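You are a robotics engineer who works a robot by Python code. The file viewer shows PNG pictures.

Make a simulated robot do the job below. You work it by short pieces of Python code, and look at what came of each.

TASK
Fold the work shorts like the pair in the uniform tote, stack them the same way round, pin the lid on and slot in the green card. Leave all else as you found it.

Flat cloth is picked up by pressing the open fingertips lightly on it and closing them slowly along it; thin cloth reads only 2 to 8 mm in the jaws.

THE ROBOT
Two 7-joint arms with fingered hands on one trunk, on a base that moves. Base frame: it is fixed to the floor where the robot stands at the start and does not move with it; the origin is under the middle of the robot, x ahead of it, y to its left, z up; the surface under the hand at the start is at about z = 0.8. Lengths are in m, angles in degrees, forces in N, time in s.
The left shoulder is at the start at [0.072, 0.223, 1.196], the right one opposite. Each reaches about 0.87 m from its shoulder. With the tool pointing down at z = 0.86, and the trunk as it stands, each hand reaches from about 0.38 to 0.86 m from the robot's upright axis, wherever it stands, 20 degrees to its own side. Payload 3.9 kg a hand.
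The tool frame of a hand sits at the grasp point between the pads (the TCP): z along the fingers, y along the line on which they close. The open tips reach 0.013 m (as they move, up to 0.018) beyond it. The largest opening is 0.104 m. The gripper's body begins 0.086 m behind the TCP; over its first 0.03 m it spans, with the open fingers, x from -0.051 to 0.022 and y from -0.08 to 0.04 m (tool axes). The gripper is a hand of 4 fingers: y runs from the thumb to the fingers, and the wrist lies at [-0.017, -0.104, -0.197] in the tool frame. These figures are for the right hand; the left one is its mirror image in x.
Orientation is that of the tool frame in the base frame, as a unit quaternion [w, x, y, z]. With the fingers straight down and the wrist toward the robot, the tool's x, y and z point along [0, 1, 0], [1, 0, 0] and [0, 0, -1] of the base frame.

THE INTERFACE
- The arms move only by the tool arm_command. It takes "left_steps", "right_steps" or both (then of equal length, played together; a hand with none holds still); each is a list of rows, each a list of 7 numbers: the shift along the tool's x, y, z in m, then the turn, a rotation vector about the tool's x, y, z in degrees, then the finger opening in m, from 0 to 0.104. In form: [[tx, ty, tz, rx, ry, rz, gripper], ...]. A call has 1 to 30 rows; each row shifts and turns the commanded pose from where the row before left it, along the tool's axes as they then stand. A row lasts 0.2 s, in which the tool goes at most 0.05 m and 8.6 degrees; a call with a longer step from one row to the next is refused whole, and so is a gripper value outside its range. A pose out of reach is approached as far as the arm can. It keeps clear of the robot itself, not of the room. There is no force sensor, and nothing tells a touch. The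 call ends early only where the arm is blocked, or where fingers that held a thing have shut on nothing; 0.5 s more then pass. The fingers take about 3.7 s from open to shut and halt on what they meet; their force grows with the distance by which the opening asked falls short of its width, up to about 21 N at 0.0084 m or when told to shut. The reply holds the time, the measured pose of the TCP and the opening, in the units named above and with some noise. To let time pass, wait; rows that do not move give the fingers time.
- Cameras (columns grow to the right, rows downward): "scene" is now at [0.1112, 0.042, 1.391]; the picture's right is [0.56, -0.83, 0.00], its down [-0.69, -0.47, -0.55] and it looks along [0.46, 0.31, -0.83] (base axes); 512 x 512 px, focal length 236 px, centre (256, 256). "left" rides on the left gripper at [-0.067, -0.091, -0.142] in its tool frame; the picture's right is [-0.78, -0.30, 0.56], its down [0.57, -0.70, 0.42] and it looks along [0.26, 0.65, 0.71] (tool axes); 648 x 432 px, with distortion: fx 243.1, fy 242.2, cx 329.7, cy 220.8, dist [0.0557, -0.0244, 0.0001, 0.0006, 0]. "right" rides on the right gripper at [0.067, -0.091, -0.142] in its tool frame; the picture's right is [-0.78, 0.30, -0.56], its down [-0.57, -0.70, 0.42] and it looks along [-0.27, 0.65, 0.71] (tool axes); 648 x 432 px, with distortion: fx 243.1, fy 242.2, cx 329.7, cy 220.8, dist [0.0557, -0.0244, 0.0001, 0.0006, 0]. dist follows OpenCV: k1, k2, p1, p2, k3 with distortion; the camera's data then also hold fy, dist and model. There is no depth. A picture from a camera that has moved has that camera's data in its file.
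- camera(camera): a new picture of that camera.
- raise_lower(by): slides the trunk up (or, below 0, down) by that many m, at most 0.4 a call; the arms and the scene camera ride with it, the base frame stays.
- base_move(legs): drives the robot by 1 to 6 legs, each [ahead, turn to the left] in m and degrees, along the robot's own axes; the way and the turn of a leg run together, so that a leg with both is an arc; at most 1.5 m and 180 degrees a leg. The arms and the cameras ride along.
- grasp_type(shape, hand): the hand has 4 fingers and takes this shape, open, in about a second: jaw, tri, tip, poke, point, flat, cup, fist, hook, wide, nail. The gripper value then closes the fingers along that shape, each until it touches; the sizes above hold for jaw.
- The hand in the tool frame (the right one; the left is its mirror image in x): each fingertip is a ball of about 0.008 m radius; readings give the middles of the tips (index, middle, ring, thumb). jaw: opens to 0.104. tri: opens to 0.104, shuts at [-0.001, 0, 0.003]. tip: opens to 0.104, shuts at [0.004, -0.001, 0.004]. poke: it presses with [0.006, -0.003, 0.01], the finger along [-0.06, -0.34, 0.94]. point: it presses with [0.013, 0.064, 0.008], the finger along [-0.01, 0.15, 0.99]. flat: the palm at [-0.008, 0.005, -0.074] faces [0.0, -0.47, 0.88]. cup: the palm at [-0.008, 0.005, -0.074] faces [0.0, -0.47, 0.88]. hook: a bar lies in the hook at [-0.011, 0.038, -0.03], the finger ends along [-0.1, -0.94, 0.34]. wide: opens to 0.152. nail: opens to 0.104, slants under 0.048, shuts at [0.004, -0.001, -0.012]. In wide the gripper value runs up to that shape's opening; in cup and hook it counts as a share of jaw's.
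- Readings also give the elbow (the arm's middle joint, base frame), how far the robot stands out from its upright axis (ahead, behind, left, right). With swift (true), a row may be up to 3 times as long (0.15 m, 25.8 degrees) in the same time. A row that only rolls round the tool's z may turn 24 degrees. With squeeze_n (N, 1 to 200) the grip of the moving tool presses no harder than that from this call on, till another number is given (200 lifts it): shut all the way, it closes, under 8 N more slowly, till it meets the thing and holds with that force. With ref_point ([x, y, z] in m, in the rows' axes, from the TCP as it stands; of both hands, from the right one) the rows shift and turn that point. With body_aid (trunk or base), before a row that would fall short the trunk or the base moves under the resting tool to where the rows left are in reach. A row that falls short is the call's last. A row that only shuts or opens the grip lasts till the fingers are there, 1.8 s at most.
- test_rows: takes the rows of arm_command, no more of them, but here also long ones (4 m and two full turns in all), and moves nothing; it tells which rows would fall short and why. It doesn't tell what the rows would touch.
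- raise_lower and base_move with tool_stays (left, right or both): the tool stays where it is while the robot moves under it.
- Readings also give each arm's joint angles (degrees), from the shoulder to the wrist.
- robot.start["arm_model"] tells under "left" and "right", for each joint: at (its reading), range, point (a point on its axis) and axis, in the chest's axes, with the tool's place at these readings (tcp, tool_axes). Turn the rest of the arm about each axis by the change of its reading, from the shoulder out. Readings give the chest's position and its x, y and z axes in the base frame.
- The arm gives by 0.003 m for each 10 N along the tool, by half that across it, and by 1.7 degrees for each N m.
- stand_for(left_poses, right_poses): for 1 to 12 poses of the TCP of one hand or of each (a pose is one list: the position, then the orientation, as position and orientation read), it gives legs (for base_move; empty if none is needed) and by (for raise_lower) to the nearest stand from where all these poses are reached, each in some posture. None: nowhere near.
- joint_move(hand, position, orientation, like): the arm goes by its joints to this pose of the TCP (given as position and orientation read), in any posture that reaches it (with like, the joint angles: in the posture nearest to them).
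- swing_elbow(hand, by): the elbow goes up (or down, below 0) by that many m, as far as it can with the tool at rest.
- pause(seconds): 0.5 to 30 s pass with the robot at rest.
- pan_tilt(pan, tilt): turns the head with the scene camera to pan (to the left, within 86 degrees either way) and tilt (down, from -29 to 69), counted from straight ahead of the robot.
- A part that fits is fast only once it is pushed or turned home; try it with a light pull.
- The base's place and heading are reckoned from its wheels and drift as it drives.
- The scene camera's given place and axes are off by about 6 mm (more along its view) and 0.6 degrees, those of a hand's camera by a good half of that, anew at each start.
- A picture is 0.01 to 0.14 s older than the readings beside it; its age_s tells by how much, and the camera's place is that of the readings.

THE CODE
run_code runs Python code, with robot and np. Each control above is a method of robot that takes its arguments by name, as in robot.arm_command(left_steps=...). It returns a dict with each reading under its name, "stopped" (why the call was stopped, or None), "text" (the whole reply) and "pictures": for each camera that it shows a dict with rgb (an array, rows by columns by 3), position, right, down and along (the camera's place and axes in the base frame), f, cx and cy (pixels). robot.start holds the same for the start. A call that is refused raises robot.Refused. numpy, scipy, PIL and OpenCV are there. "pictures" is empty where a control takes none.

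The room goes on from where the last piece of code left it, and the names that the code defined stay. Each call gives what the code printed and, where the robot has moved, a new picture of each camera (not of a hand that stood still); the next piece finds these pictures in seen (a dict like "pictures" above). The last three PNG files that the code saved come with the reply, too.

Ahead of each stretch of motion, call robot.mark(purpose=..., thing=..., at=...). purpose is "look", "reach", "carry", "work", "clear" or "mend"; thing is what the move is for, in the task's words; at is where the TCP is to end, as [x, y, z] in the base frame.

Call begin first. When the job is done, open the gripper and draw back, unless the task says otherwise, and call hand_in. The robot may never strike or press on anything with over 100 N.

Request:
begin()

```text
The code runs in /workdir/runs/start0.
time_s: 0.0
left_position: [0.4695, 0.3394, 1.0499]
left_orientation: [0.0, 0.707, 0.707, 0.0]
left_gripper_width: 0.1037
left_shape: jaw
left_fingertips: [[-0.0116, 0.0589, 0.0029], [0.0108, 0.0606, 0.0039], [0.0355, 0.0601, 0.0006], [0.0004, -0.0605, 0.0015]]
left_joint angles: [5.7, 45.0, 13.9, 138.4, 45.7, -102.5, 26.4]
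left_elbow: [0.1245, 0.4317, 1.0011]
right_position: [0.4588, -0.113, 1.0048]
right_orientation: [0.0, 0.707, 0.707, 0.001]
right_gripper_width: 0.1039
right_shape: jaw
right_fingertips: [[0.0119, 0.0592, 0.003], [-0.0107, 0.0595, 0.0042], [-0.0341, 0.0594, -0.0003], [-0.0006, -0.06, 0.0012]]
right_joint angles: [13.4, -2.6, -26.0, 134.4, -15.6, -113.5, 20.4]
right_elbow: [0.1604, -0.1919, 0.92]
trunk travel left (down, up): [-0.649, 0.291]
robot x, y, heading: [0.0008, -0.003, 0.2]
stands out: [0.546, 0.235, 0.511, 0.284]
chest position: [0.0002, 0.0005, 1.1958]
chest axes: [[1.0, 0.0, -0.0001], [0.0, 1.0, -0.0001], [0.0001, 0.0001, 1.0]]
head pan, tilt: [34.4, 56.3]
at 0 s; pictures: scene, right, left
```

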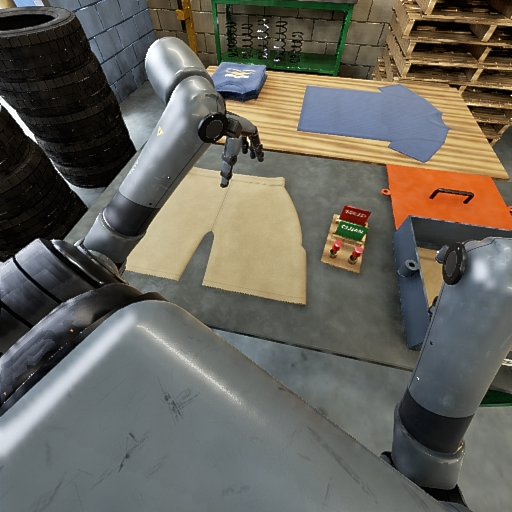

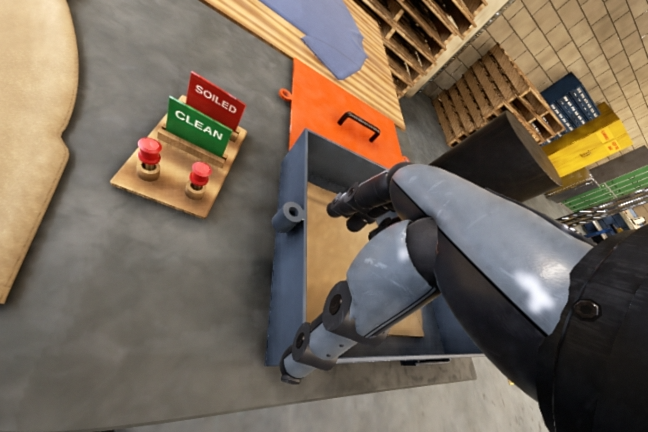

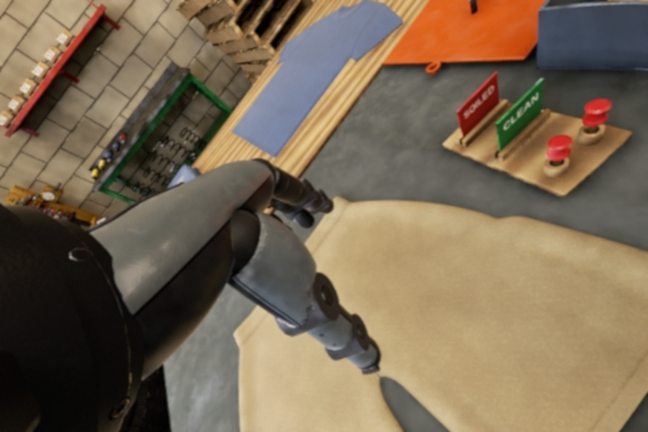

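```python
import numpy as np, cv2, json
from PIL import Image
print(robot.start.keys())
for k,v in robot.start['pictures'].items():
    print(k, {a:(b if a!='rgb' else b.shape) for a,b in v.items()})
print(json.dumps(robot.start['arm_model'],default=lambda o: np.array(o).tolist()))
print([m for m in dir(robot) if not m.startswith('_')])
def save(p,name,scale=2,crop=None):
    im=p['rgb'] if isinstance(p,dict) else p
    if crop is not None:
        x0,y0,x1,y1=crop; im=im[y0:y1,x0:x1]
    im=cv2.resize(np.ascontiguousarray(im),None,fx=scale,fy=scale,interpolation=cv2.INTER_CUBIC)
    Image.fromarray(im).save(name)
P0=robot.start['pictures']
save(P0['scene'],'s.png',2);save(P0['right'],'r.png',2);save(P0['left'],'l.png',2)
```

```text
dict_keys(['stopped', 'text', 'time_s', 'left_position', 'left_orientation', 'left_gripper_width', 'left_shape', 'left_fingertips', 'left_joint angles', 'left_elbow', 'right_position', 'right_orientation', 'right_gripper_width', 'right_shape', 'right_fingertips', 'right_joint angles', 'right_elbow', 'trunk travel left (down, up)', 'robot x, y, heading', 'stands out', 'chest position', 'chest axes', 'head pan, tilt', 'pictures', 'arm_model'])
scene {'position': array([0.1112, 0.042 , 1.391 ]), 'right': array([ 0.5648, -0.8252,  0.    ]), 'down': array([-0.6868, -0.4701, -0.5543]), 'along': array([ 0.4575,  0.3131, -0.8323]), 'f': 236.4, 'cx': 256.0, 'cy': 256.0, 'age_s': 0.022, 'rgb': (512, 512, 3)}
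right {'position': array([ 0.3683, -0.0458,  1.1483]), 'right': array([ 0.2961, -0.776 ,  0.5569]), 'down': array([-0.701 , -0.5726, -0.4251]), 'along': array([ 0.6488, -0.2645, -0.7135]), 'f': 243.1, 'cx': 329.7, 'cy': 220.8, 'fy': 242.2, 'dist': array([ 0.0557, -0.0244,  0.0001,  0.0006,  0.    ]), 'model': 'radial', 'age_s': 0.052, 'rgb': (432, 648, 3)}
left {'position': array([0.3779, 0.2731, 1.1932]), 'right': array([-0.2968, -0.7753, -0.5574]), 'down': array([-0.7013,  0.5732, -0.4238]), 'along': array([ 0.6481,  0.2651, -0.7139]), 'f': 243.1, 'cx': 329.7, 'cy': 220.8, 'fy': 242.2, 'dist': array([ 0.0557, -0.0244,  0.0001,  0.0006,  0.    ]), 'model': 'radial', 'age_s': 0.048, 'rgb': (432, 648, 3)}
{"left": {"at": [5.65, 45.01, 13.9, 138.43, 45.74, -102.47, 26.39], "range": [[-66.0, 170.0], [-23.0, 147.0], [-147.0, 147.0], [2.0, 144.0], [-164.0, 164.0], [-115.0, 115.0], [-172.0, 172.0]], "point": [[0.0698, 0.1534, 0.0001], [0.0719, 0.2229, 0.0002], [0.0794, 0.2841, -0.0608], [0.1255, 0.4313, -0.1953], [0.2105, 0.401, -0.1271], [0.3641, 0.3555, 0.0513], [0.3972, 0.3556, 0.0074]], "axis": [[0.0, -0.9553, -0.2956], [0.9951, -0.0291, 0.0942], [-0.0872, -0.706, 0.7028], [0.2837, -0.6939, -0.6618], [-0.5684, 0.4341, -0.6988], [-0.355, -0.8957, -0.2677], [-0.6019, -0.0001, 0.7986]], "slides": [false, false, false, false, false, false, false], "tcp": [0.4686, 0.3388, -0.1452], "tool_axes": [[0.0001, 1.0, 0.0002], [1.0, -0.0001, 0.0001], [0.0001, 0.0002, -1.0]]}, "right": {"at": [13.43, -2.56, -25.99, 134.42, -15.62, -113.48, 20.38], "range": [[-66.0, 170.0], [-23.0, 147.0], [-147.0, 147.0], [2.0, 144.0], [-164.0, 164.0], [-115.0, 115.0], [-172.0, 172.0]], "point": [[0.0698, -0.1537, 0.0001], [0.0746, -0.223, 0.0006], [0.0936, -0.2185, -0.0839], [0.1629, -0.193, -0.2748], [0.2338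, -0.1467, -0.1999], [0.3544, -0.1304, 0.0067], [0.3875, -0.1304, -0.0372]], "axis": [[0.0, -0.9554, 0.2954], [-0.9726, -0.0686, -0.222], [0.2187, 0.0524, -0.9744], [0.4968, -0.8654, 0.065], [0.4468, 0.3192, 0.8357], [0.2781, -0.9374, 0.2094], [0.6019, 0.0001, -0.7986]], "slides": [false, false, false, false, false, false, false], "tcp": [0.4589, -0.1136, -0.1898], "tool_axes": [[0.0, 1.0, 0.0002], [1.0, 0.0, 0.0001], [0.0001, 0.0002, -1.0]]}}
['Refused', 'start']
at 0 s; pictures: s.png, r.png, l.png
```

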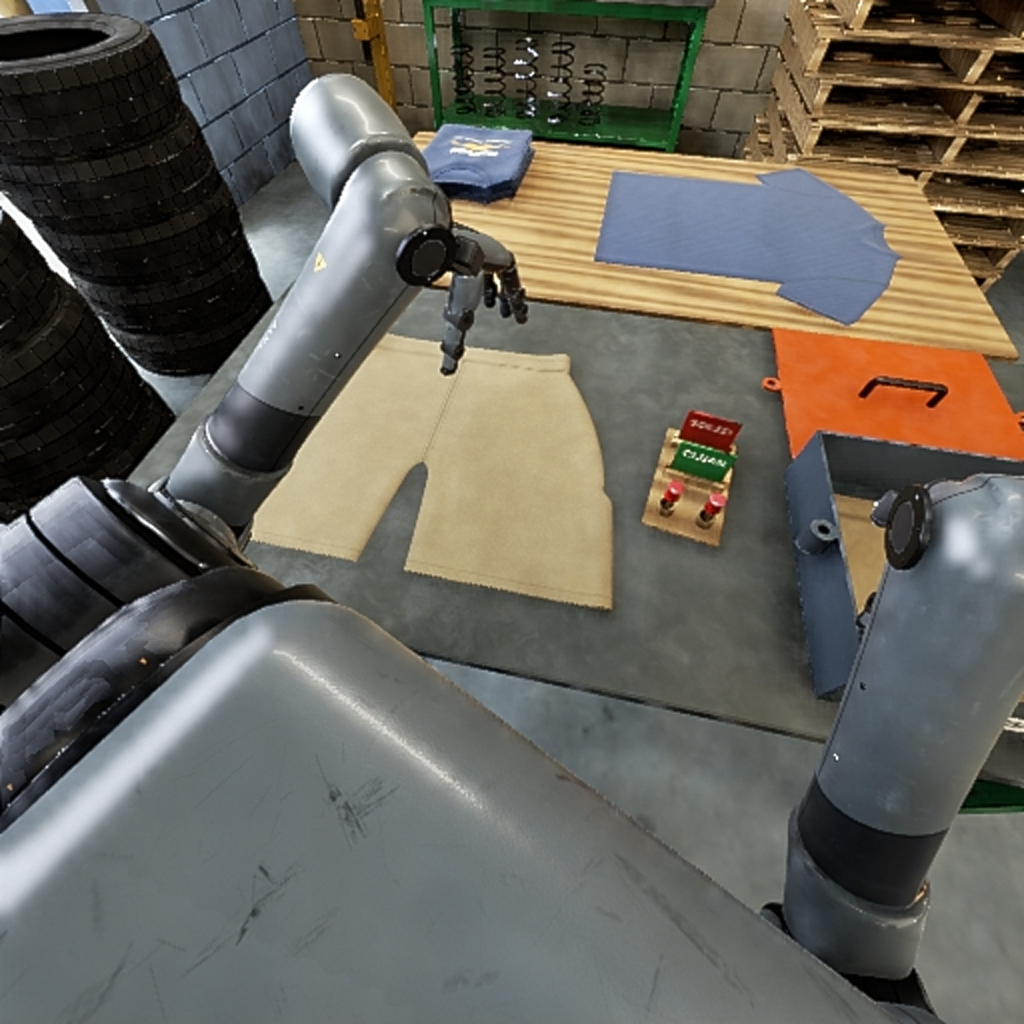

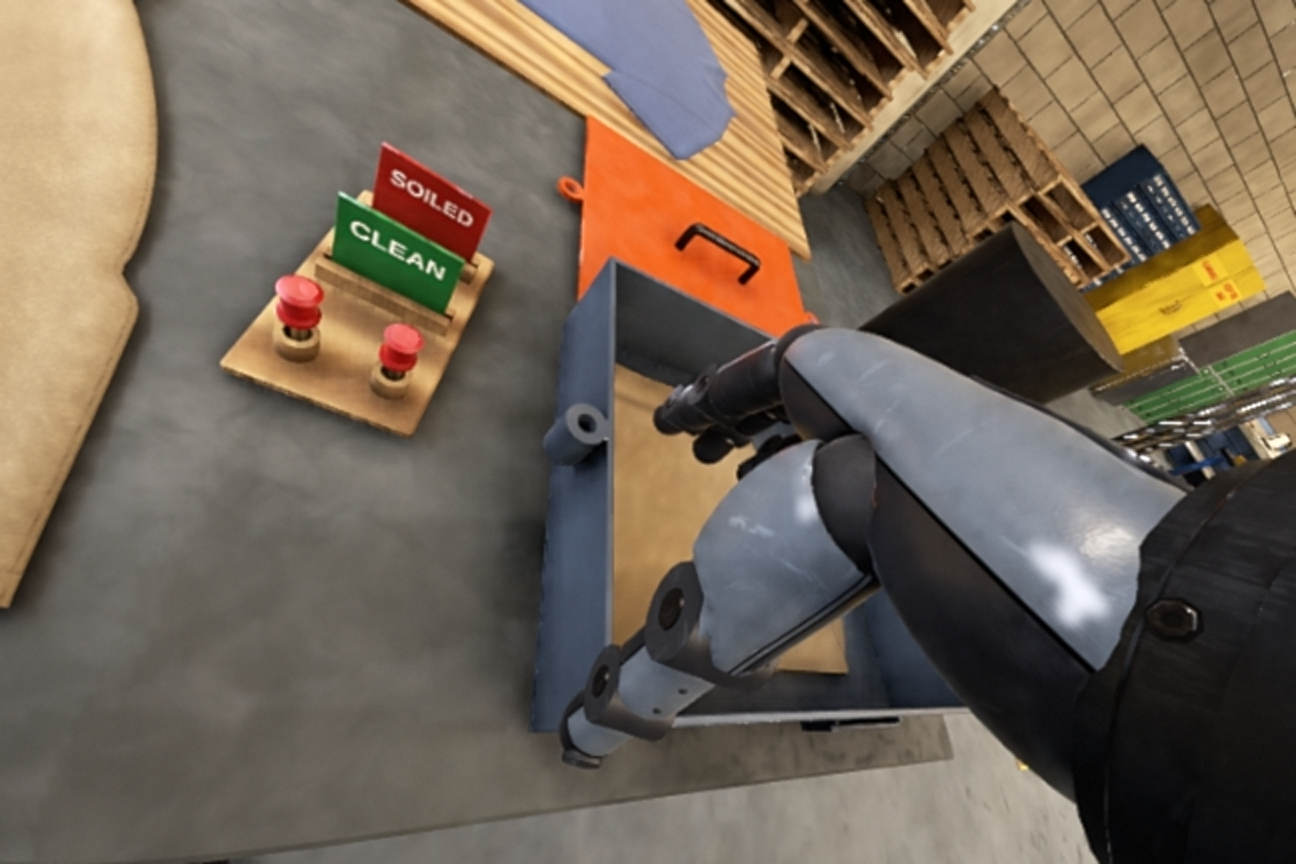

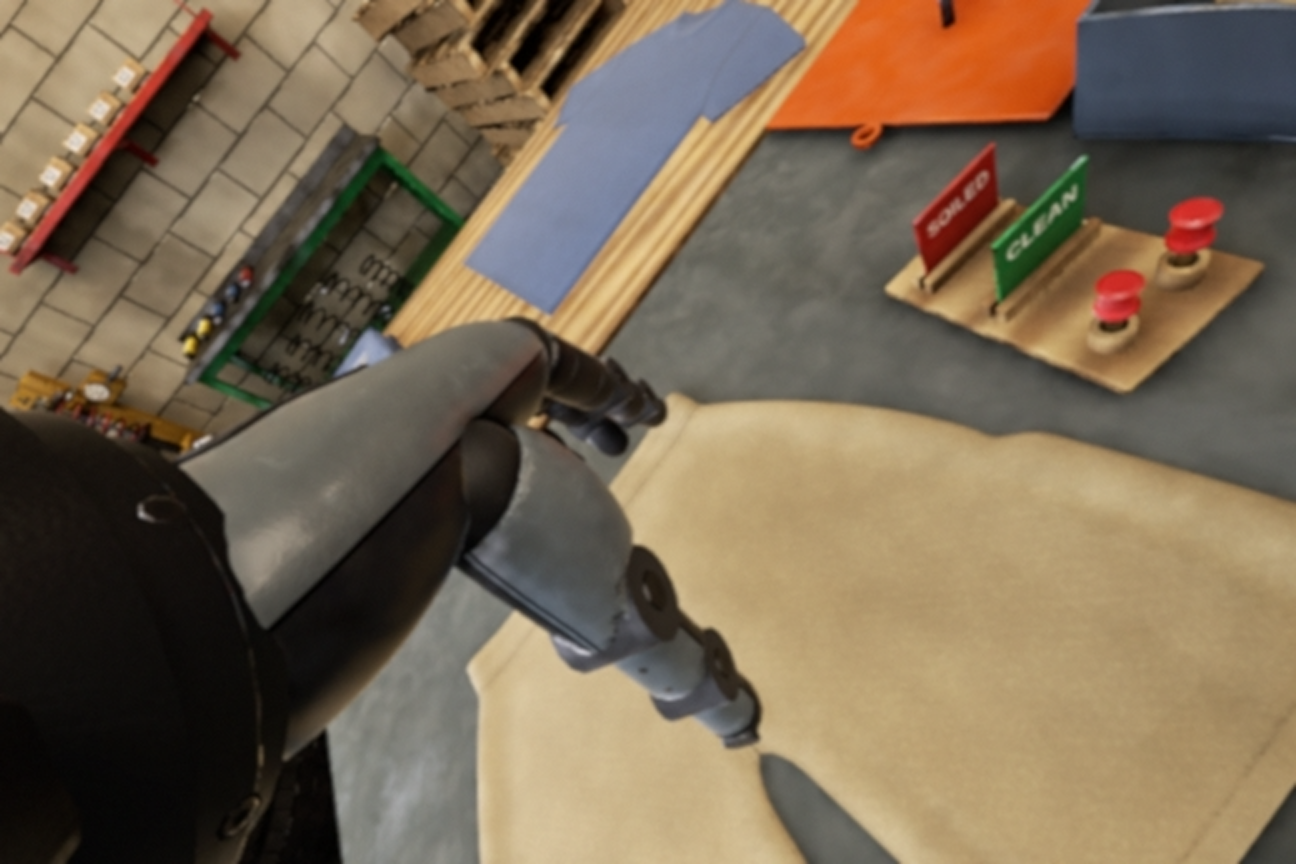

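```python
from scipy.spatial.transform import Rotation as Rot, Slerp
def camR(p): return np.stack([p['right'],p['down'],p['along']],1)
def camK(p): return np.array([[p['f'],0,p['cx']],[0,p.get('fy',p['f']),p['cy']],[0,0,1.]])
def camD(p): return np.array(p.get('dist',np.zeros(5)),float)
def ray(p,uv):
    q=cv2.undistortPoints(np.array([[uv]],float),camK(p),camD(p))[0,0]
    d=camR(p)@np.array([q[0],q[1],1.]); return np.array(p['position']),d/np.linalg.norm(d)
def onz(p,uv,z):
    o,d=ray(p,uv); return o+d*(z-o[2])/d[2]
def proj(p,X):
    X=np.atleast_2d(np.array(X,float)); c=(X-p['position'])@camR(p)
    x=c[:,0]/c[:,2]; y=c[:,1]/c[:,2]; k1,k2,p1,p2,k3=camD(p); r2=x*x+y*y
    s=1+k1*r2+k2*r2**2+k3*r2**3
    xd=x*s+2*p1*x*y+p2*(r2+2*x*x); yd=y*s+p1*(r2+2*y*y)+2*p2*x*y
    K=camK(p); out=np.stack([K[0,0]*xd+K[0,2],K[1,1]*yd+K[1,2]],1)
    bad=(c[:,2]<=0.01)|((r2>3.2)&(k2!=0)); out[bad]=-1e4
    return out
def tri(*obs):
    A=np.zeros((3,3));b=np.zeros(3);rs=[]
    for p,uv in obs:
        o,d=ray(p,uv);M=np.eye(3)-np.outer(d,d);A+=M;b+=M@o;rs.append((o,M))
    X=np.linalg.solve(A,b); return X,[round(float(np.linalg.norm(M@(X-o))),4) for o,M in rs]
def ortho(p,z,xr,yr,res=0.001,name=None,grid=0.05):
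    xs=np.arange(xr[1],xr[0],-res); ys=np.arange(yr[1],yr[0],-res)
    Y,X=np.meshgrid(ys,xs); uv=proj(p,np.stack([X.ravel(),Y.ravel(),np.full(X.size,z)],1)).astype(np.float32)
    im=cv2.remap(np.ascontiguousarray(p['rgb']),uv[:,0].reshape(X.shape),uv[:,1].reshape(X.shape),cv2.INTER_CUBIC)
    if grid:
        ov=im.copy()
        for x in np.arange(np.ceil(xr[0]/grid)*grid,xr[1],grid):
            r=int(round((xr[1]-x)/res)); cv2.line(ov,(0,r),(im.shape[1],r),(255,255,255),1)
        for y in np.arange(np.ceil(yr[0]/grid)*grid,yr[1],grid):
            c=int(round((yr[1]-y)/res)); cv2.line(ov,(c,0),(c,im.shape[0]),(255,255,255),1)
        im=cv2.addWeighted(ov,0.25,im,0.75,0)
        for x in np.arange(np.ceil(xr[0]/grid)*grid,xr[1],grid):
            r=int(round((xr[1]-x)/res)); cv2.putText(im,'%.2f'%x,(2,r-2),0,0.4,(255,255,0),1)
        for y in np.arange(np.ceil(yr[0]/grid)*grid,yr[1],grid):
            c=int(round((yr[1]-y)/res)); cv2.putText(im,'%.2f'%y,(c+2,12),0,0.4,(0,255,255),1)
    if name: Image.fromarray(im).save(name)
    return im
np.set_printoptions(precision=4,suppress=True)
S,Rr,L=P0['scene'],P0['right'],P0['left']
print('holder corners')
print(tri((S,(642/2,521/2)),(Rr,(221/2,364/2)),(L,(1126/2,389/2))))
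print(tri((S,(718/2,544/2)),(Rr,(411/2,431/2)),(L,(1262/2,264/2))))
print('shorts hem corner',tri((S,(612/2,609/2)),(Rr,(9/2,607/2))))
print('waist corner',tri((S,(569/2,355/2)),(L,(672/2,392/2))))
print('notch',tri((S,(605/2,492/2)),(Rr,(123/2,271/2)),(L,(995/2,435/2))))
print('crotch',tri((S,(421/2,461/2)),(L,(764/2,753/2))))
robot.mark(purpose='look',thing='uniform tote',at=[0.5,-0.2,0.85])
r=robot.pan_tilt(pan=-15,tilt=55)
print(r['text'])
S1=robot.camera(camera='scene')['pictures']['scene']
save(S1,'s.png',2)
```

```text
holder corners
(array([0.5213, 0.1021, 0.8092]), [0.0076, 0.0053, 0.0039])
(array([ 0.5473, -0.0026,  0.8091]), [0.0081, 0.0053, 0.0032])
shorts hem corner (array([0.3727, 0.068 , 0.8251]), [0.001, 0.001])
waist corner (array([0.7956, 0.3804, 0.797 ]), [0.0042, 0.0042])
notch (array([0.5392, 0.1735, 0.8077]), [0.0089, 0.0055, 0.005])
crotch (array([0.4277, 0.4334, 0.8127]), [0.0001, 0.0001])
time_s: 1.6
left_position: [0.4695, 0.3394, 1.0499]
left_orientation: [0.0, 0.707, 0.707, 0.0]
left_gripper_width: 0.1037
left_shape: jaw
left_fingertips: [[-0.0116, 0.0589, 0.0029], [0.0108, 0.0606, 0.0039], [0.0355, 0.0601, 0.0006], [0.0004, -0.0605, 0.0015]]
left_joint angles: [5.7, 45.0, 13.9, 138.4, 45.7, -102.5, 26.4]
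left_elbow: [0.1245, 0.4317, 1.0011]
right_position: [0.4587, -0.113, 1.0048]
right_orientation: [0.0, 0.707, 0.707, 0.001]
right_gripper_width: 0.1039
right_shape: jaw
right_fingertips: [[0.0119, 0.0592, 0.003], [-0.0107, 0.0595, 0.0042], [-0.0341, 0.0594, -0.0003], [-0.0006, -0.06, 0.0012]]
right_joint angles: [13.4, -2.6, -26.0, 134.4, -15.6, -113.5, 20.4]
right_elbow: [0.1604, -0.1919, 0.92]
trunk travel left (down, up): [-0.649, 0.291]
robot x, y, heading: [0.0008, -0.003, 0.2]
stands out: [0.546, 0.235, 0.511, 0.284]
chest position: [0.0001, 0.0005, 1.1958]
chest axes: [[1.0, 0.0, -0.0001], [0.0, 1.0, -0.0001], [0.0001, 0.0001, 1.0]]
head pan, tilt: [-15.0, 55.0]
at 2 s; pictures: scene, s.png
```

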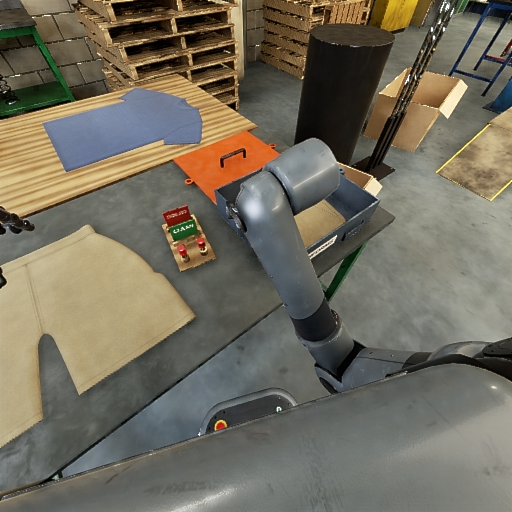

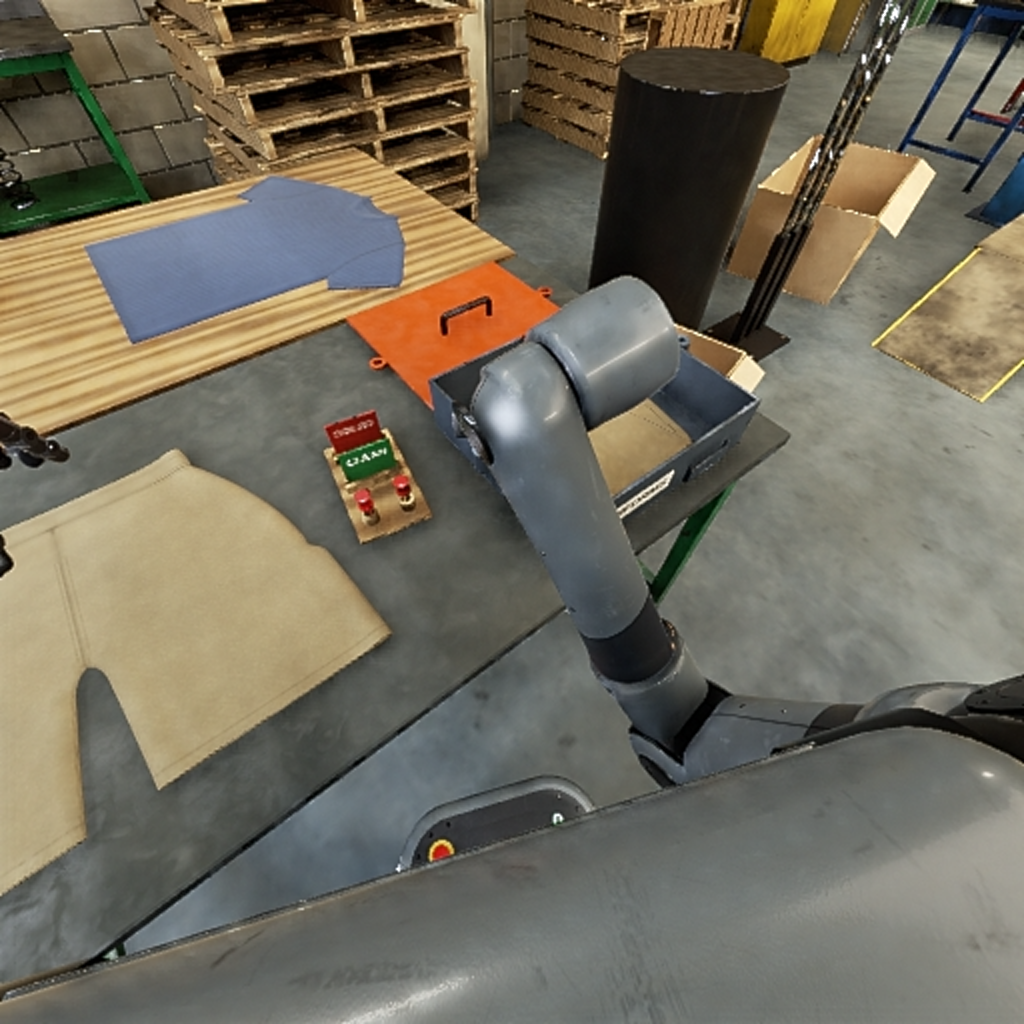

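```python
print({a:b for a,b in S1.items() if a!='rgb'})
ortho(S,0.803,(0.0,1.1),(-0.3,1.1),0.00125,'o1.png',0.1)
ortho(S1,0.803,(0.0,1.2),(-0.7,0.7),0.00125,'o2.png',0.1)
ortho(Rr,0.803,(0.1,1.2),(-0.7,0.5),0.00125,'o3.png',0.1)
```

```text
{'position': array([ 0.1231, -0.0193,  1.3928]), 'right': array([-0.2581, -0.9661,  0.0001]), 'down': array([-0.7912,  0.2113, -0.574 ]), 'along': array([ 0.5545, -0.1483, -0.8189]), 'f': 236.4, 'cx': 256.0, 'cy': 256.0, 'age_s': 0.027}
at 2 s; pictures: o1.png, o2.png, o3.png
```

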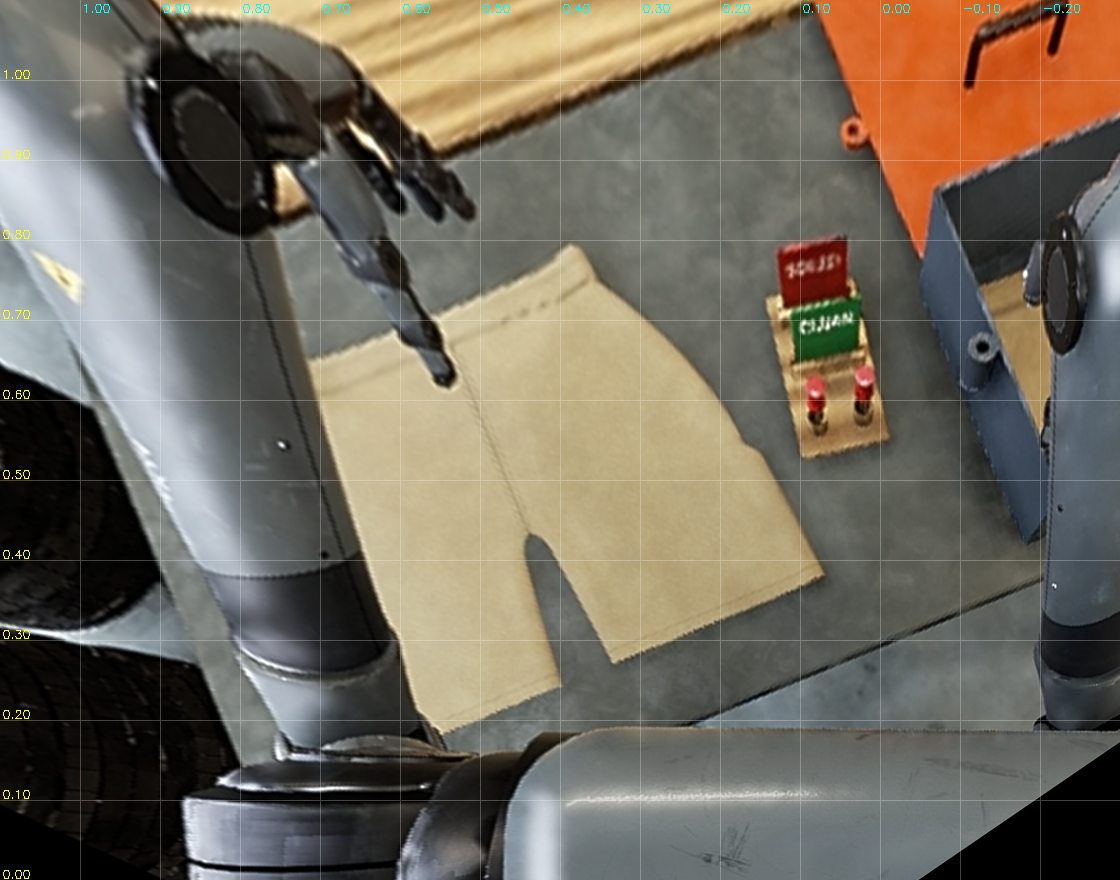

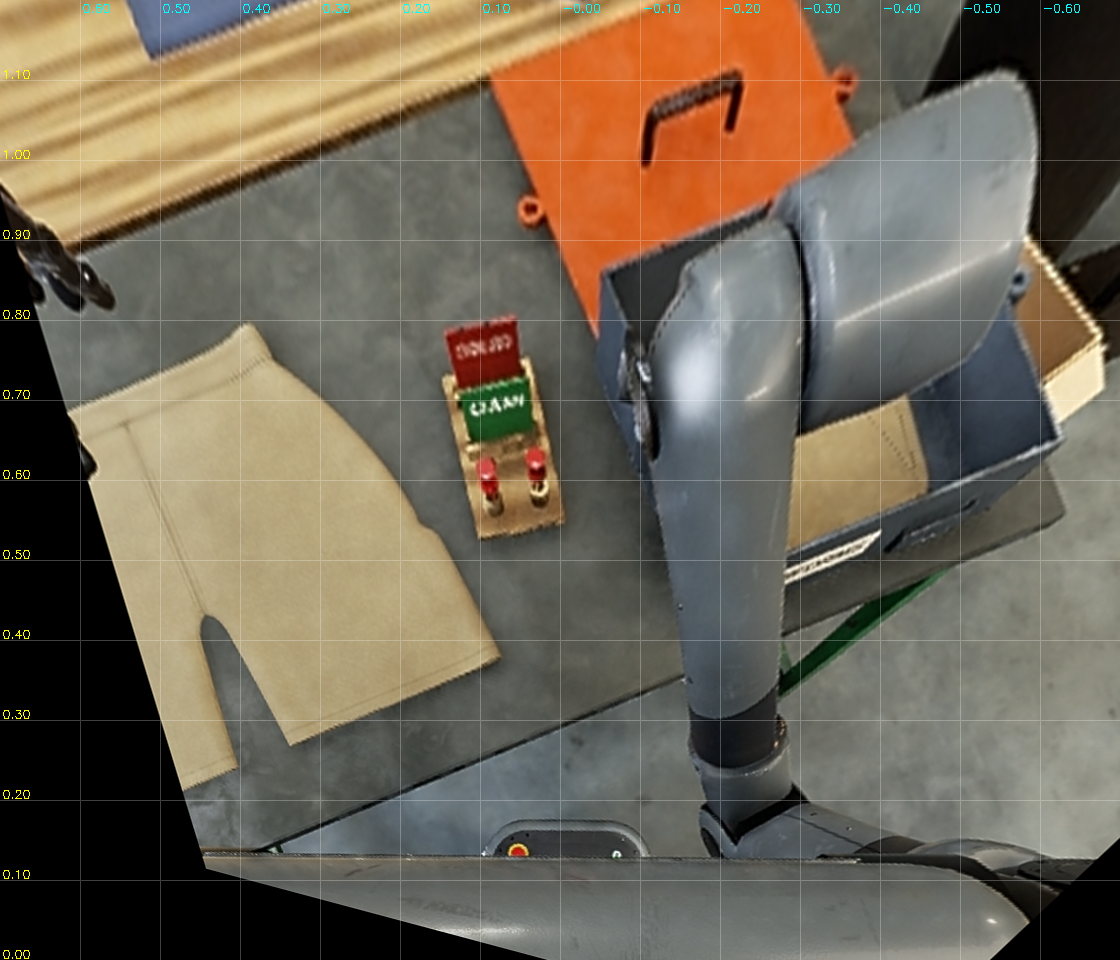

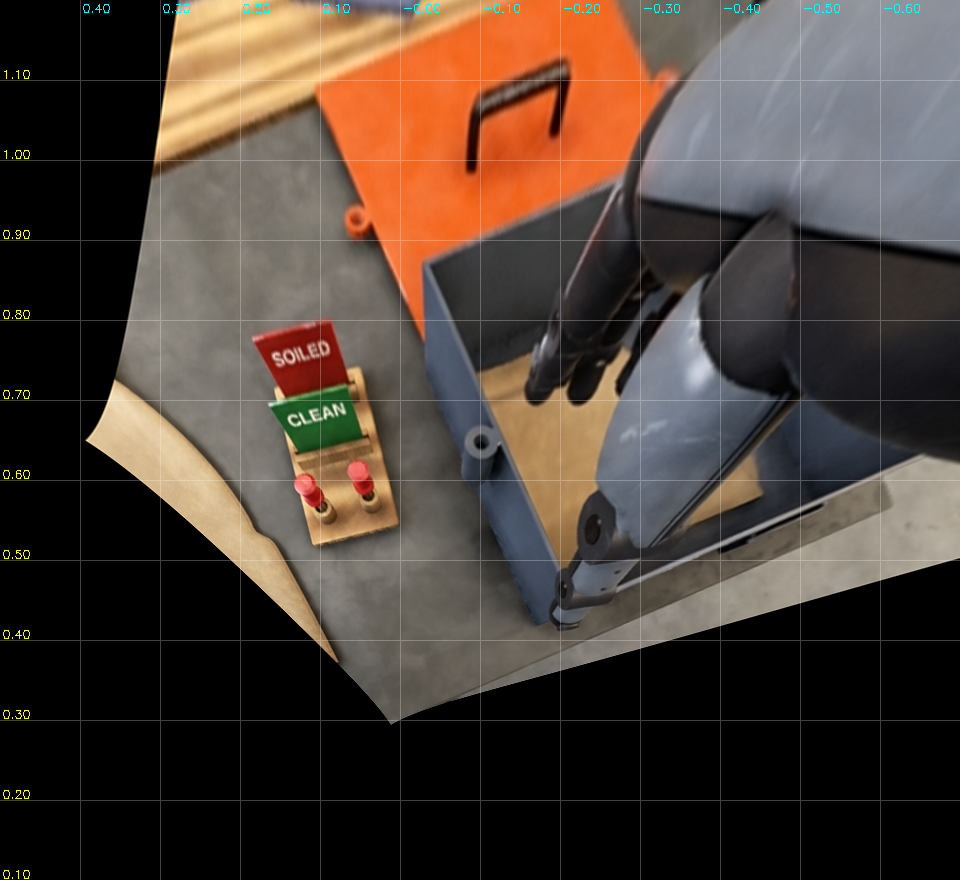

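```python
TH=np.radians(22.7)
Uax=np.array([np.cos(TH),np.sin(TH),0]);Vax=np.array([-np.sin(TH),np.cos(TH),0]);Zax=np.array([0,0,1.])
def T(u,v,z): return u*Uax+v*Vax+z*Zax
def toT(X): X=np.array(X); return np.stack([X@Uax,X@Vax,X@Zax],-1)
def q2R(q): return Rot.from_quat([q[1],q[2],q[3],q[0]])
def R2q(R): q=R.as_quat(); return [float(q[3]),float(q[0]),float(q[1]),float(q[2])]
RD=Rot.from_matrix(np.array([[0,1,0],[1,0,0],[0,0,-1.]]).T)
def down(yaw,pitch=0,roll=0):
    # yaw: heading of tool y (base frame); pitch>0: fingers point forward; roll about heading
    return Rot.from_euler('z',yaw,degrees=True)*Rot.from_euler('x',roll,degrees=True)*Rot.from_euler('y',-pitch,degrees=True)*RD
ST={'r':r}
def pose(h,rr=None):
    rr=rr or ST['r']; return np.array(rr[h+'_position']),q2R(rr[h+'_orientation'])
CMD={h:[*pose(h),0.104] for h in('left','right')}
def sync(*hs):
    for h in hs or ('left','right'):
        p,R=pose(h); CMD[h][0]=p;CMD[h][1]=R
def rows_from(start,poses):
    p,R=start[0],start[1]; rows=[]
    for (p2,R2,g) in poses:
        rows.append([float(a) for a in (*R.inv().apply(np.array(p2)-p),*(R.inv()*R2).as_rotvec(degrees=True),g)]); p,R=np.array(p2),R2
    return rows
def line(a,b,step=0.04,astep=7.5,n=None,ease=True):
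    d=np.linalg.norm(np.array(b[0])-a[0]); ang=np.degrees((a[1].inv()*b[1]).magnitude())
    k=1.25 if ease else 1
    if n is None: n=max(1,int(np.ceil(k*d/step)),int(np.ceil(k*ang/astep)))
    s=Slerp([0,1],Rot.concatenate([a[1],b[1]])); out=[]
    for i in range(1,n+1):
        t=i/n
        if ease: t=0.5*t+0.5*(3*t*t-2*t**3)
        t=min(1,t)
        out.append((np.array(a[0])*(1-t)+np.array(b[0])*t,s(t),a[2]*(1-t)+b[2]*t))
    return out
def brief(rr=None):
    rr=rr or ST['r']
    print('t',rr['time_s'],'stopped',rr['stopped'],'base',rr['robot x, y, heading'],'chest',rr['chest position'])
    for h in('left','right'):
        p,R=pose(h,rr)
        print(' ',h,p,'T',toT(p),'err',(p-CMD[h][0]),'aerr %.1f'%np.degrees((R.inv()*CMD[h][1]).magnitude()),'g',rr[h+'_gripper_width'],'q',rr[h+'_joint angles'],'elb',rr[h+'_elbow'])
def go(left=None,right=None,test=False,**kw):
    d={h:v for h,v in(('left',left),('right',right)) if v}
    n=max(len(v) for v in d.values())
    d={h:list(v)+[v[-1]]*(n-len(v)) for h,v in d.items()}
    if test:
        idx=np.unique(np.linspace(0,n-1,min(n,30)).round().astype(int))
        t=robot.test_rows(**{h+'_steps':rows_from(CMD[h],[v[i] for i in idx]) for h,v in d.items()}); print(t['text']); return t
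    for i in range(0,n,30):
        rr=robot.arm_command(**{h+'_steps':rows_from(CMD[h],v[i:i+30]) for h,v in d.items()},**kw)
        ST['r']=rr
        for h,v in d.items(): CMD[h]=list(v[min(i+29,n-1)])
        if rr['stopped'] or any(np.linalg.norm(pose(h)[0]-CMD[h][0])>0.015 for h in d):
            print('!!',rr['text']); break
    brief(); return rr
def cam(c): return robot.camera(camera=c)['pictures'][c]
AM=robot.start['arm_model']
def fk(h,q):
    m=AM[h]; R=np.eye(3);t=np.zeros(3);pts=[];axs=[]
    for i in range(7):
        p=np.array(m['point'][i]);a=np.array(m['axis'][i]);a=a/np.linalg.norm(a)
        pts.append(R@p+t);axs.append(R@a)
        Ri=Rot.from_rotvec(a*np.radians(q[i]-m['at'][i])).as_matrix()
        t=R@(p-Ri@p)+t;R=R@Ri
    return R@np.array(m['tcp'])+t,R@np.array(m['tool_axes']).T,np.array(pts),np.array(axs)
tgt=(np.array([0.58,-0.50,1.04]),down(-5),0.104)
go(right=line(CMD['right'],tgt),test=True)
```

```text
every row is in reach
right fingertips at the last pose, as now bent (base frame): [[0.64, -0.493, 1.039], [0.639, -0.516, 1.038], [0.636, -0.54, 1.042], [0.521, -0.495, 1.041]]
at 2 s; pictures: scene
```

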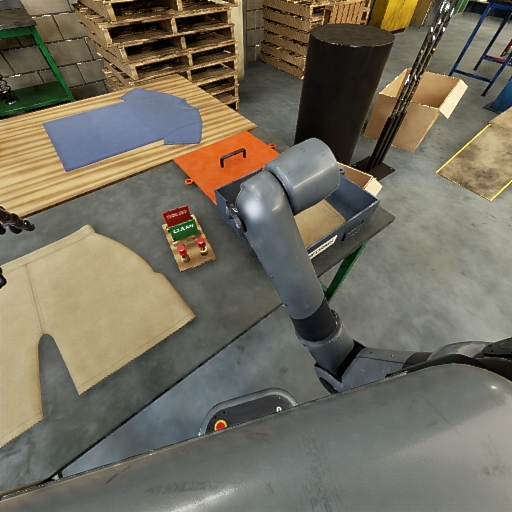

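```python
tgt=(np.array([0.58,-0.48,1.03]),down(0),0.104)
robot.mark(purpose='look',thing='folded pair in the uniform tote',at=tgt[0].tolist())
go(right=line(CMD['right'],tgt))
S2=cam('scene');R2=cam('right')
save(S2,'s.png',5,(170,110,400,300));save(R2,'r.png',2)
```

```text
t 4.6 stopped None base [0.0008, -0.003, 0.2] chest [0.0002, 0.0002, 1.1957]
  left [0.4696 0.3392 1.0498] T [0.5641 0.1317 1.0498] err [ 0.0001 -0.0002 -0.0001] aerr 0.0 g 0.1037 q [5.7, 45.0, 13.9, 138.4, 45.7, -102.4, 26.4] elb [0.1245, 0.4317, 1.0011]
  right [ 0.5806 -0.4813  1.0309] T [ 0.3499 -0.6681  1.0309] err [ 0.0006 -0.0013  0.0009] aerr 0.2 g 0.1039 q [27.7, 34.1, 22.7, 98.8, 32.8, -99.2, -6.6] elb [0.2334, -0.3819, 1.0077]
at 5 s; pictures: scene, right, s.png, r.png
```

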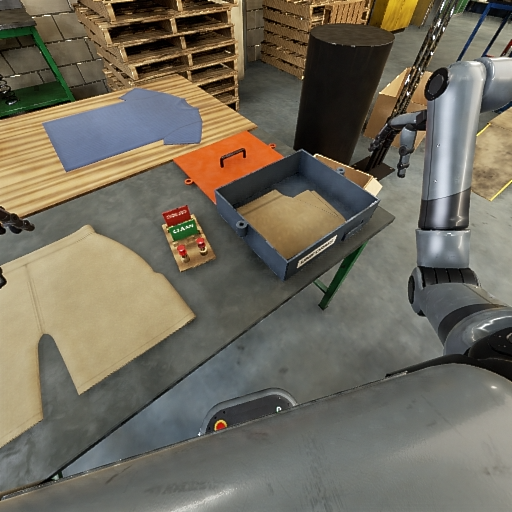

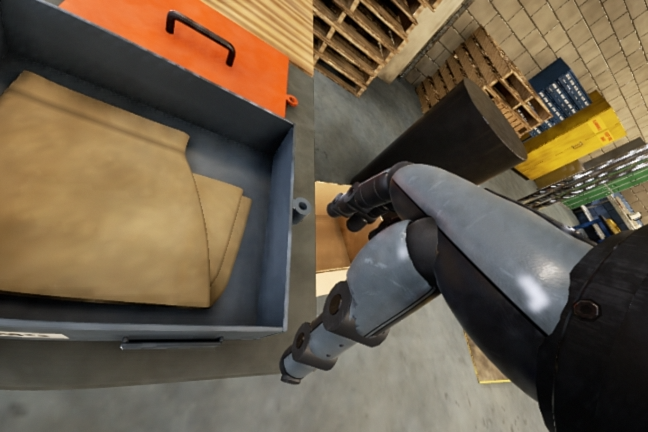

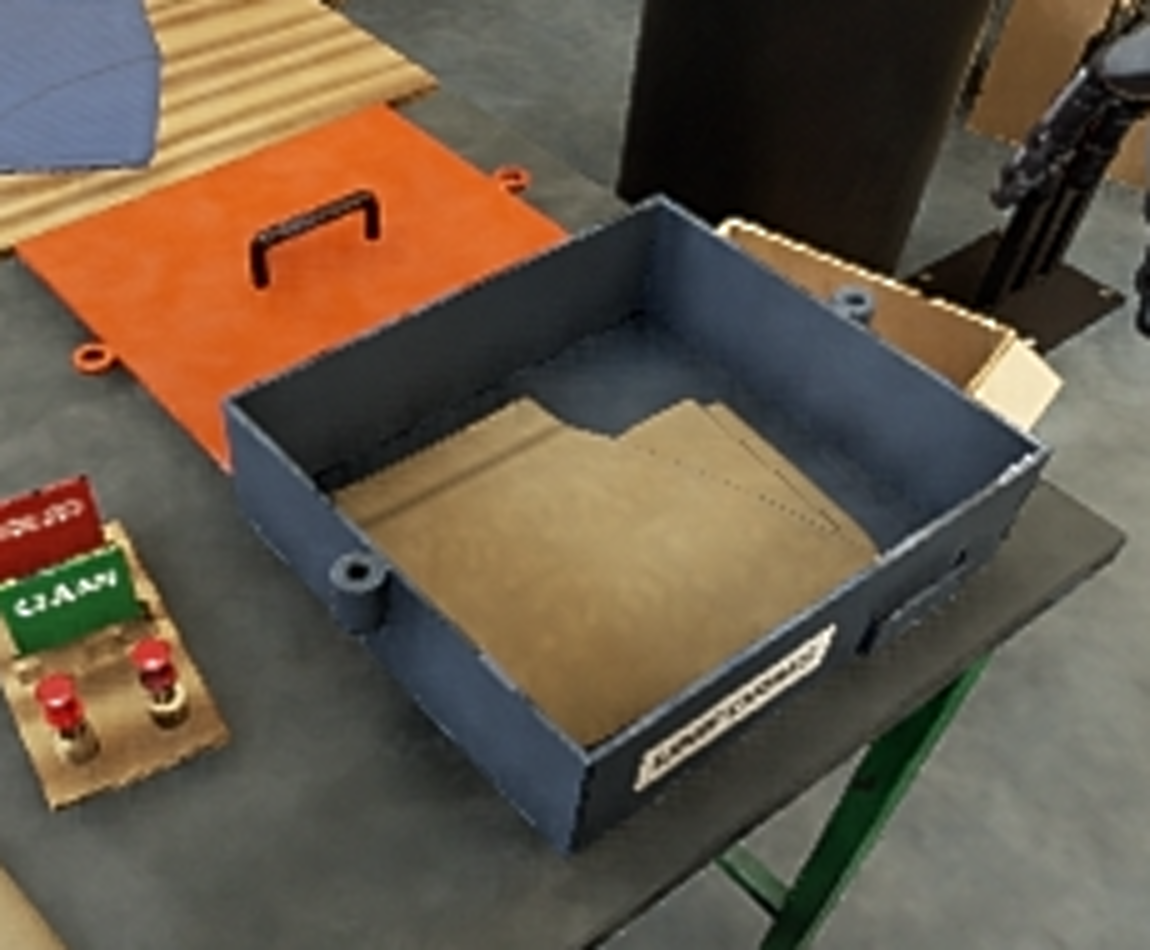

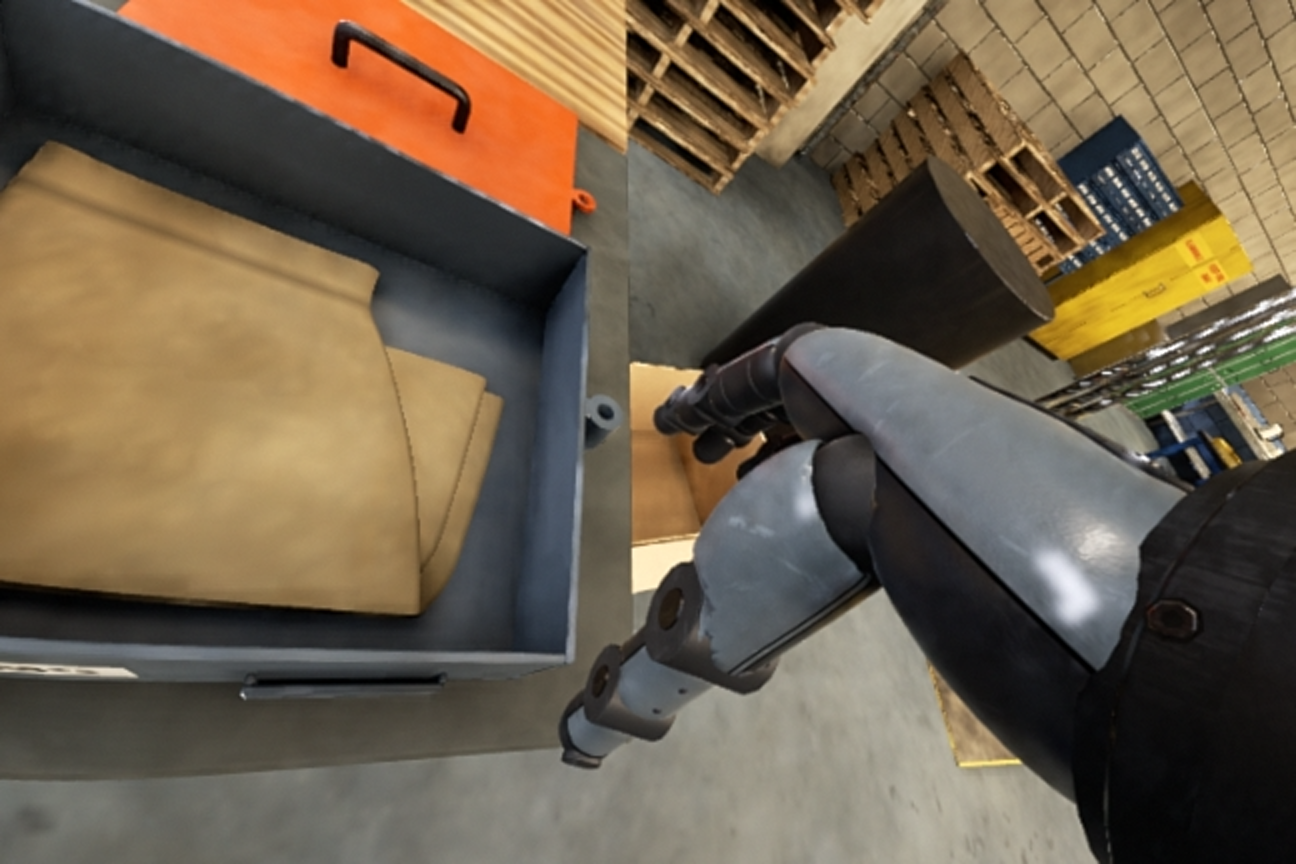

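```python
def camavg(c,n=5):
    ps=[cam(c) for _ in range(n)]; p=dict(ps[-1]); p['rgb']=np.mean([q['rgb'] for q in ps],0).round().astype(np.uint8); return p
def orthoT(p,z,ur,vr,res=0.001,name=None,grid=0.05,gain=1.0,marks=()):
    us=ur[1]-res*np.arange(int((ur[1]-ur[0])/res)); vs=vr[1]-res*np.arange(int((vr[1]-vr[0])/res))
    V,U=np.meshgrid(vs,us); X=U.reshape(-1,1)*Uax+V.reshape(-1,1)*Vax+z*Zax
    uv=proj(p,X).astype(np.float32)
    im=cv2.remap(np.ascontiguousarray(p['rgb']),uv[:,0].reshape(U.shape),uv[:,1].reshape(U.shape),cv2.INTER_CUBIC)
    if gain!=1: im=np.clip(im.astype(float)*gain,0,255).astype(np.uint8)
    if grid:
        ov=im.copy()
        gu=np.arange(np.ceil(ur[0]/grid)*grid,ur[1],grid); gv=np.arange(np.ceil(vr[0]/grid)*grid,vr[1],grid)
        for x in gu: r_=int(round((ur[1]-x)/res)); cv2.line(ov,(0,r_),(im.shape[1],r_),(255,255,255),1)
        for y in gv: c=int(round((vr[1]-y)/res)); cv2.line(ov,(c,0),(c,im.shape[0]),(255,255,255),1)
        im=cv2.addWeighted(ov,0.22,im,0.78,0)
        for x in gu: cv2.putText(im,'%.2f'%x,(2,int(round((ur[1]-x)/res))-2),0,0.4,(255,255,0),1)
        for y in gv: cv2.putText(im,'%.2f'%y,(int(round((vr[1]-y)/res))+2,12),0,0.4,(0,255,255),1)
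    for m in marks: cv2.drawMarker(im,(int(round((vr[1]-m[1])/res)),int(round((ur[1]-m[0])/res))),(255,0,255),cv2.MARKER_CROSS,10,1)
    if name: Image.fromarray(im).save(name)
    return im
S2=camavg('scene');R2=camavg('right')
orthoT(R2,0.815,(0.25,0.80),(-0.80,-0.25),0.0006,'o1.png',gain=1.3)
orthoT(S2,0.815,(0.25,0.80),(-0.80,-0.25),0.0006,'o2.png',gain=1.3)
L2=camavg('left')
orthoT(L2,0.803,(0.3,1.0),(-0.3,0.65),0.001,'o3.png')
def sc(x,y): return (170+(x+0.5)/5-0.5,110+(y+0.5)/5-0.5)
def h2(x,y): return ((x+.5)/2-.5,(y+.5)/2-.5)
for n,o in [('far right rim',[(S2,sc(660,198)),(R2,h2(586,248))]),('near right rim',[(S2,sc(1050,449)),(R2,h2(573,660))]),('far left rim',[(S2,sc(224,402)),(Rr,h2(612,258))]),('lugL',[(S2,sc(357,571)),(Rr,h2(587,424))]),('lugR',[(S2,sc(853,299)),(R2,h2(605,412))]),('waist corner',[(S2,sc(527,396)),(R2,h2(379,269))]),('hem1',[(S2,sc(692,399)),(R2,h2(487,377))]),('hem2',[(S2,sc(724,402)),(R2,h2(503,397))]),('handleL',[(S2,sc(261,284)),(R2,h2(339,64)),(Rr,h2(680,247))]),('handleR',[(S2,sc(373,236)),(R2,h2(459,129)),(Rr,h2(743,281))]),('earR',[(S2,sc(511,178)),(R2,h2(584,200))]),('earL',[(S2,sc(93,356)),(Rr,h2(570,187))])]:
    X,e=tri(*o); print(n,toT(X),e)
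```

```text
far right rim [ 0.6348 -0.6791  0.9212] [0.0009, 0.0009]
near right rim [ 0.3198 -0.6989  0.9027] [0.0058, 0.0058]
far left rim [ 0.6244 -0.3053  0.9295] [0.0064, 0.0064]
lugL [ 0.4702 -0.2906  0.9297] [0.0053, 0.0053]
lugR [ 0.4774 -0.7008  0.9204] [0.0028, 0.0028]
waist corner [ 0.6141 -0.5452  0.8277] [0.0002, 0.0002]
hem1 [ 0.5411 -0.6386  0.8288] [0.0032, 0.0032]
hem2 [ 0.5244 -0.6533  0.8304] [0.0041, 0.0041]
handleL [ 0.8525 -0.4609  0.8199] [0.0086, 0.0032, 0.0077]
handleR [ 0.8535 -0.5702  0.8206] [0.0094, 0.0023, 0.0086]
earR [ 0.8288 -0.7093  0.836 ] [0.002, 0.002]
earL [ 0.8041 -0.2962  0.8541] [0.0087, 0.0087]
at 5 s; pictures: o1.png, o2.png, o3.png
```

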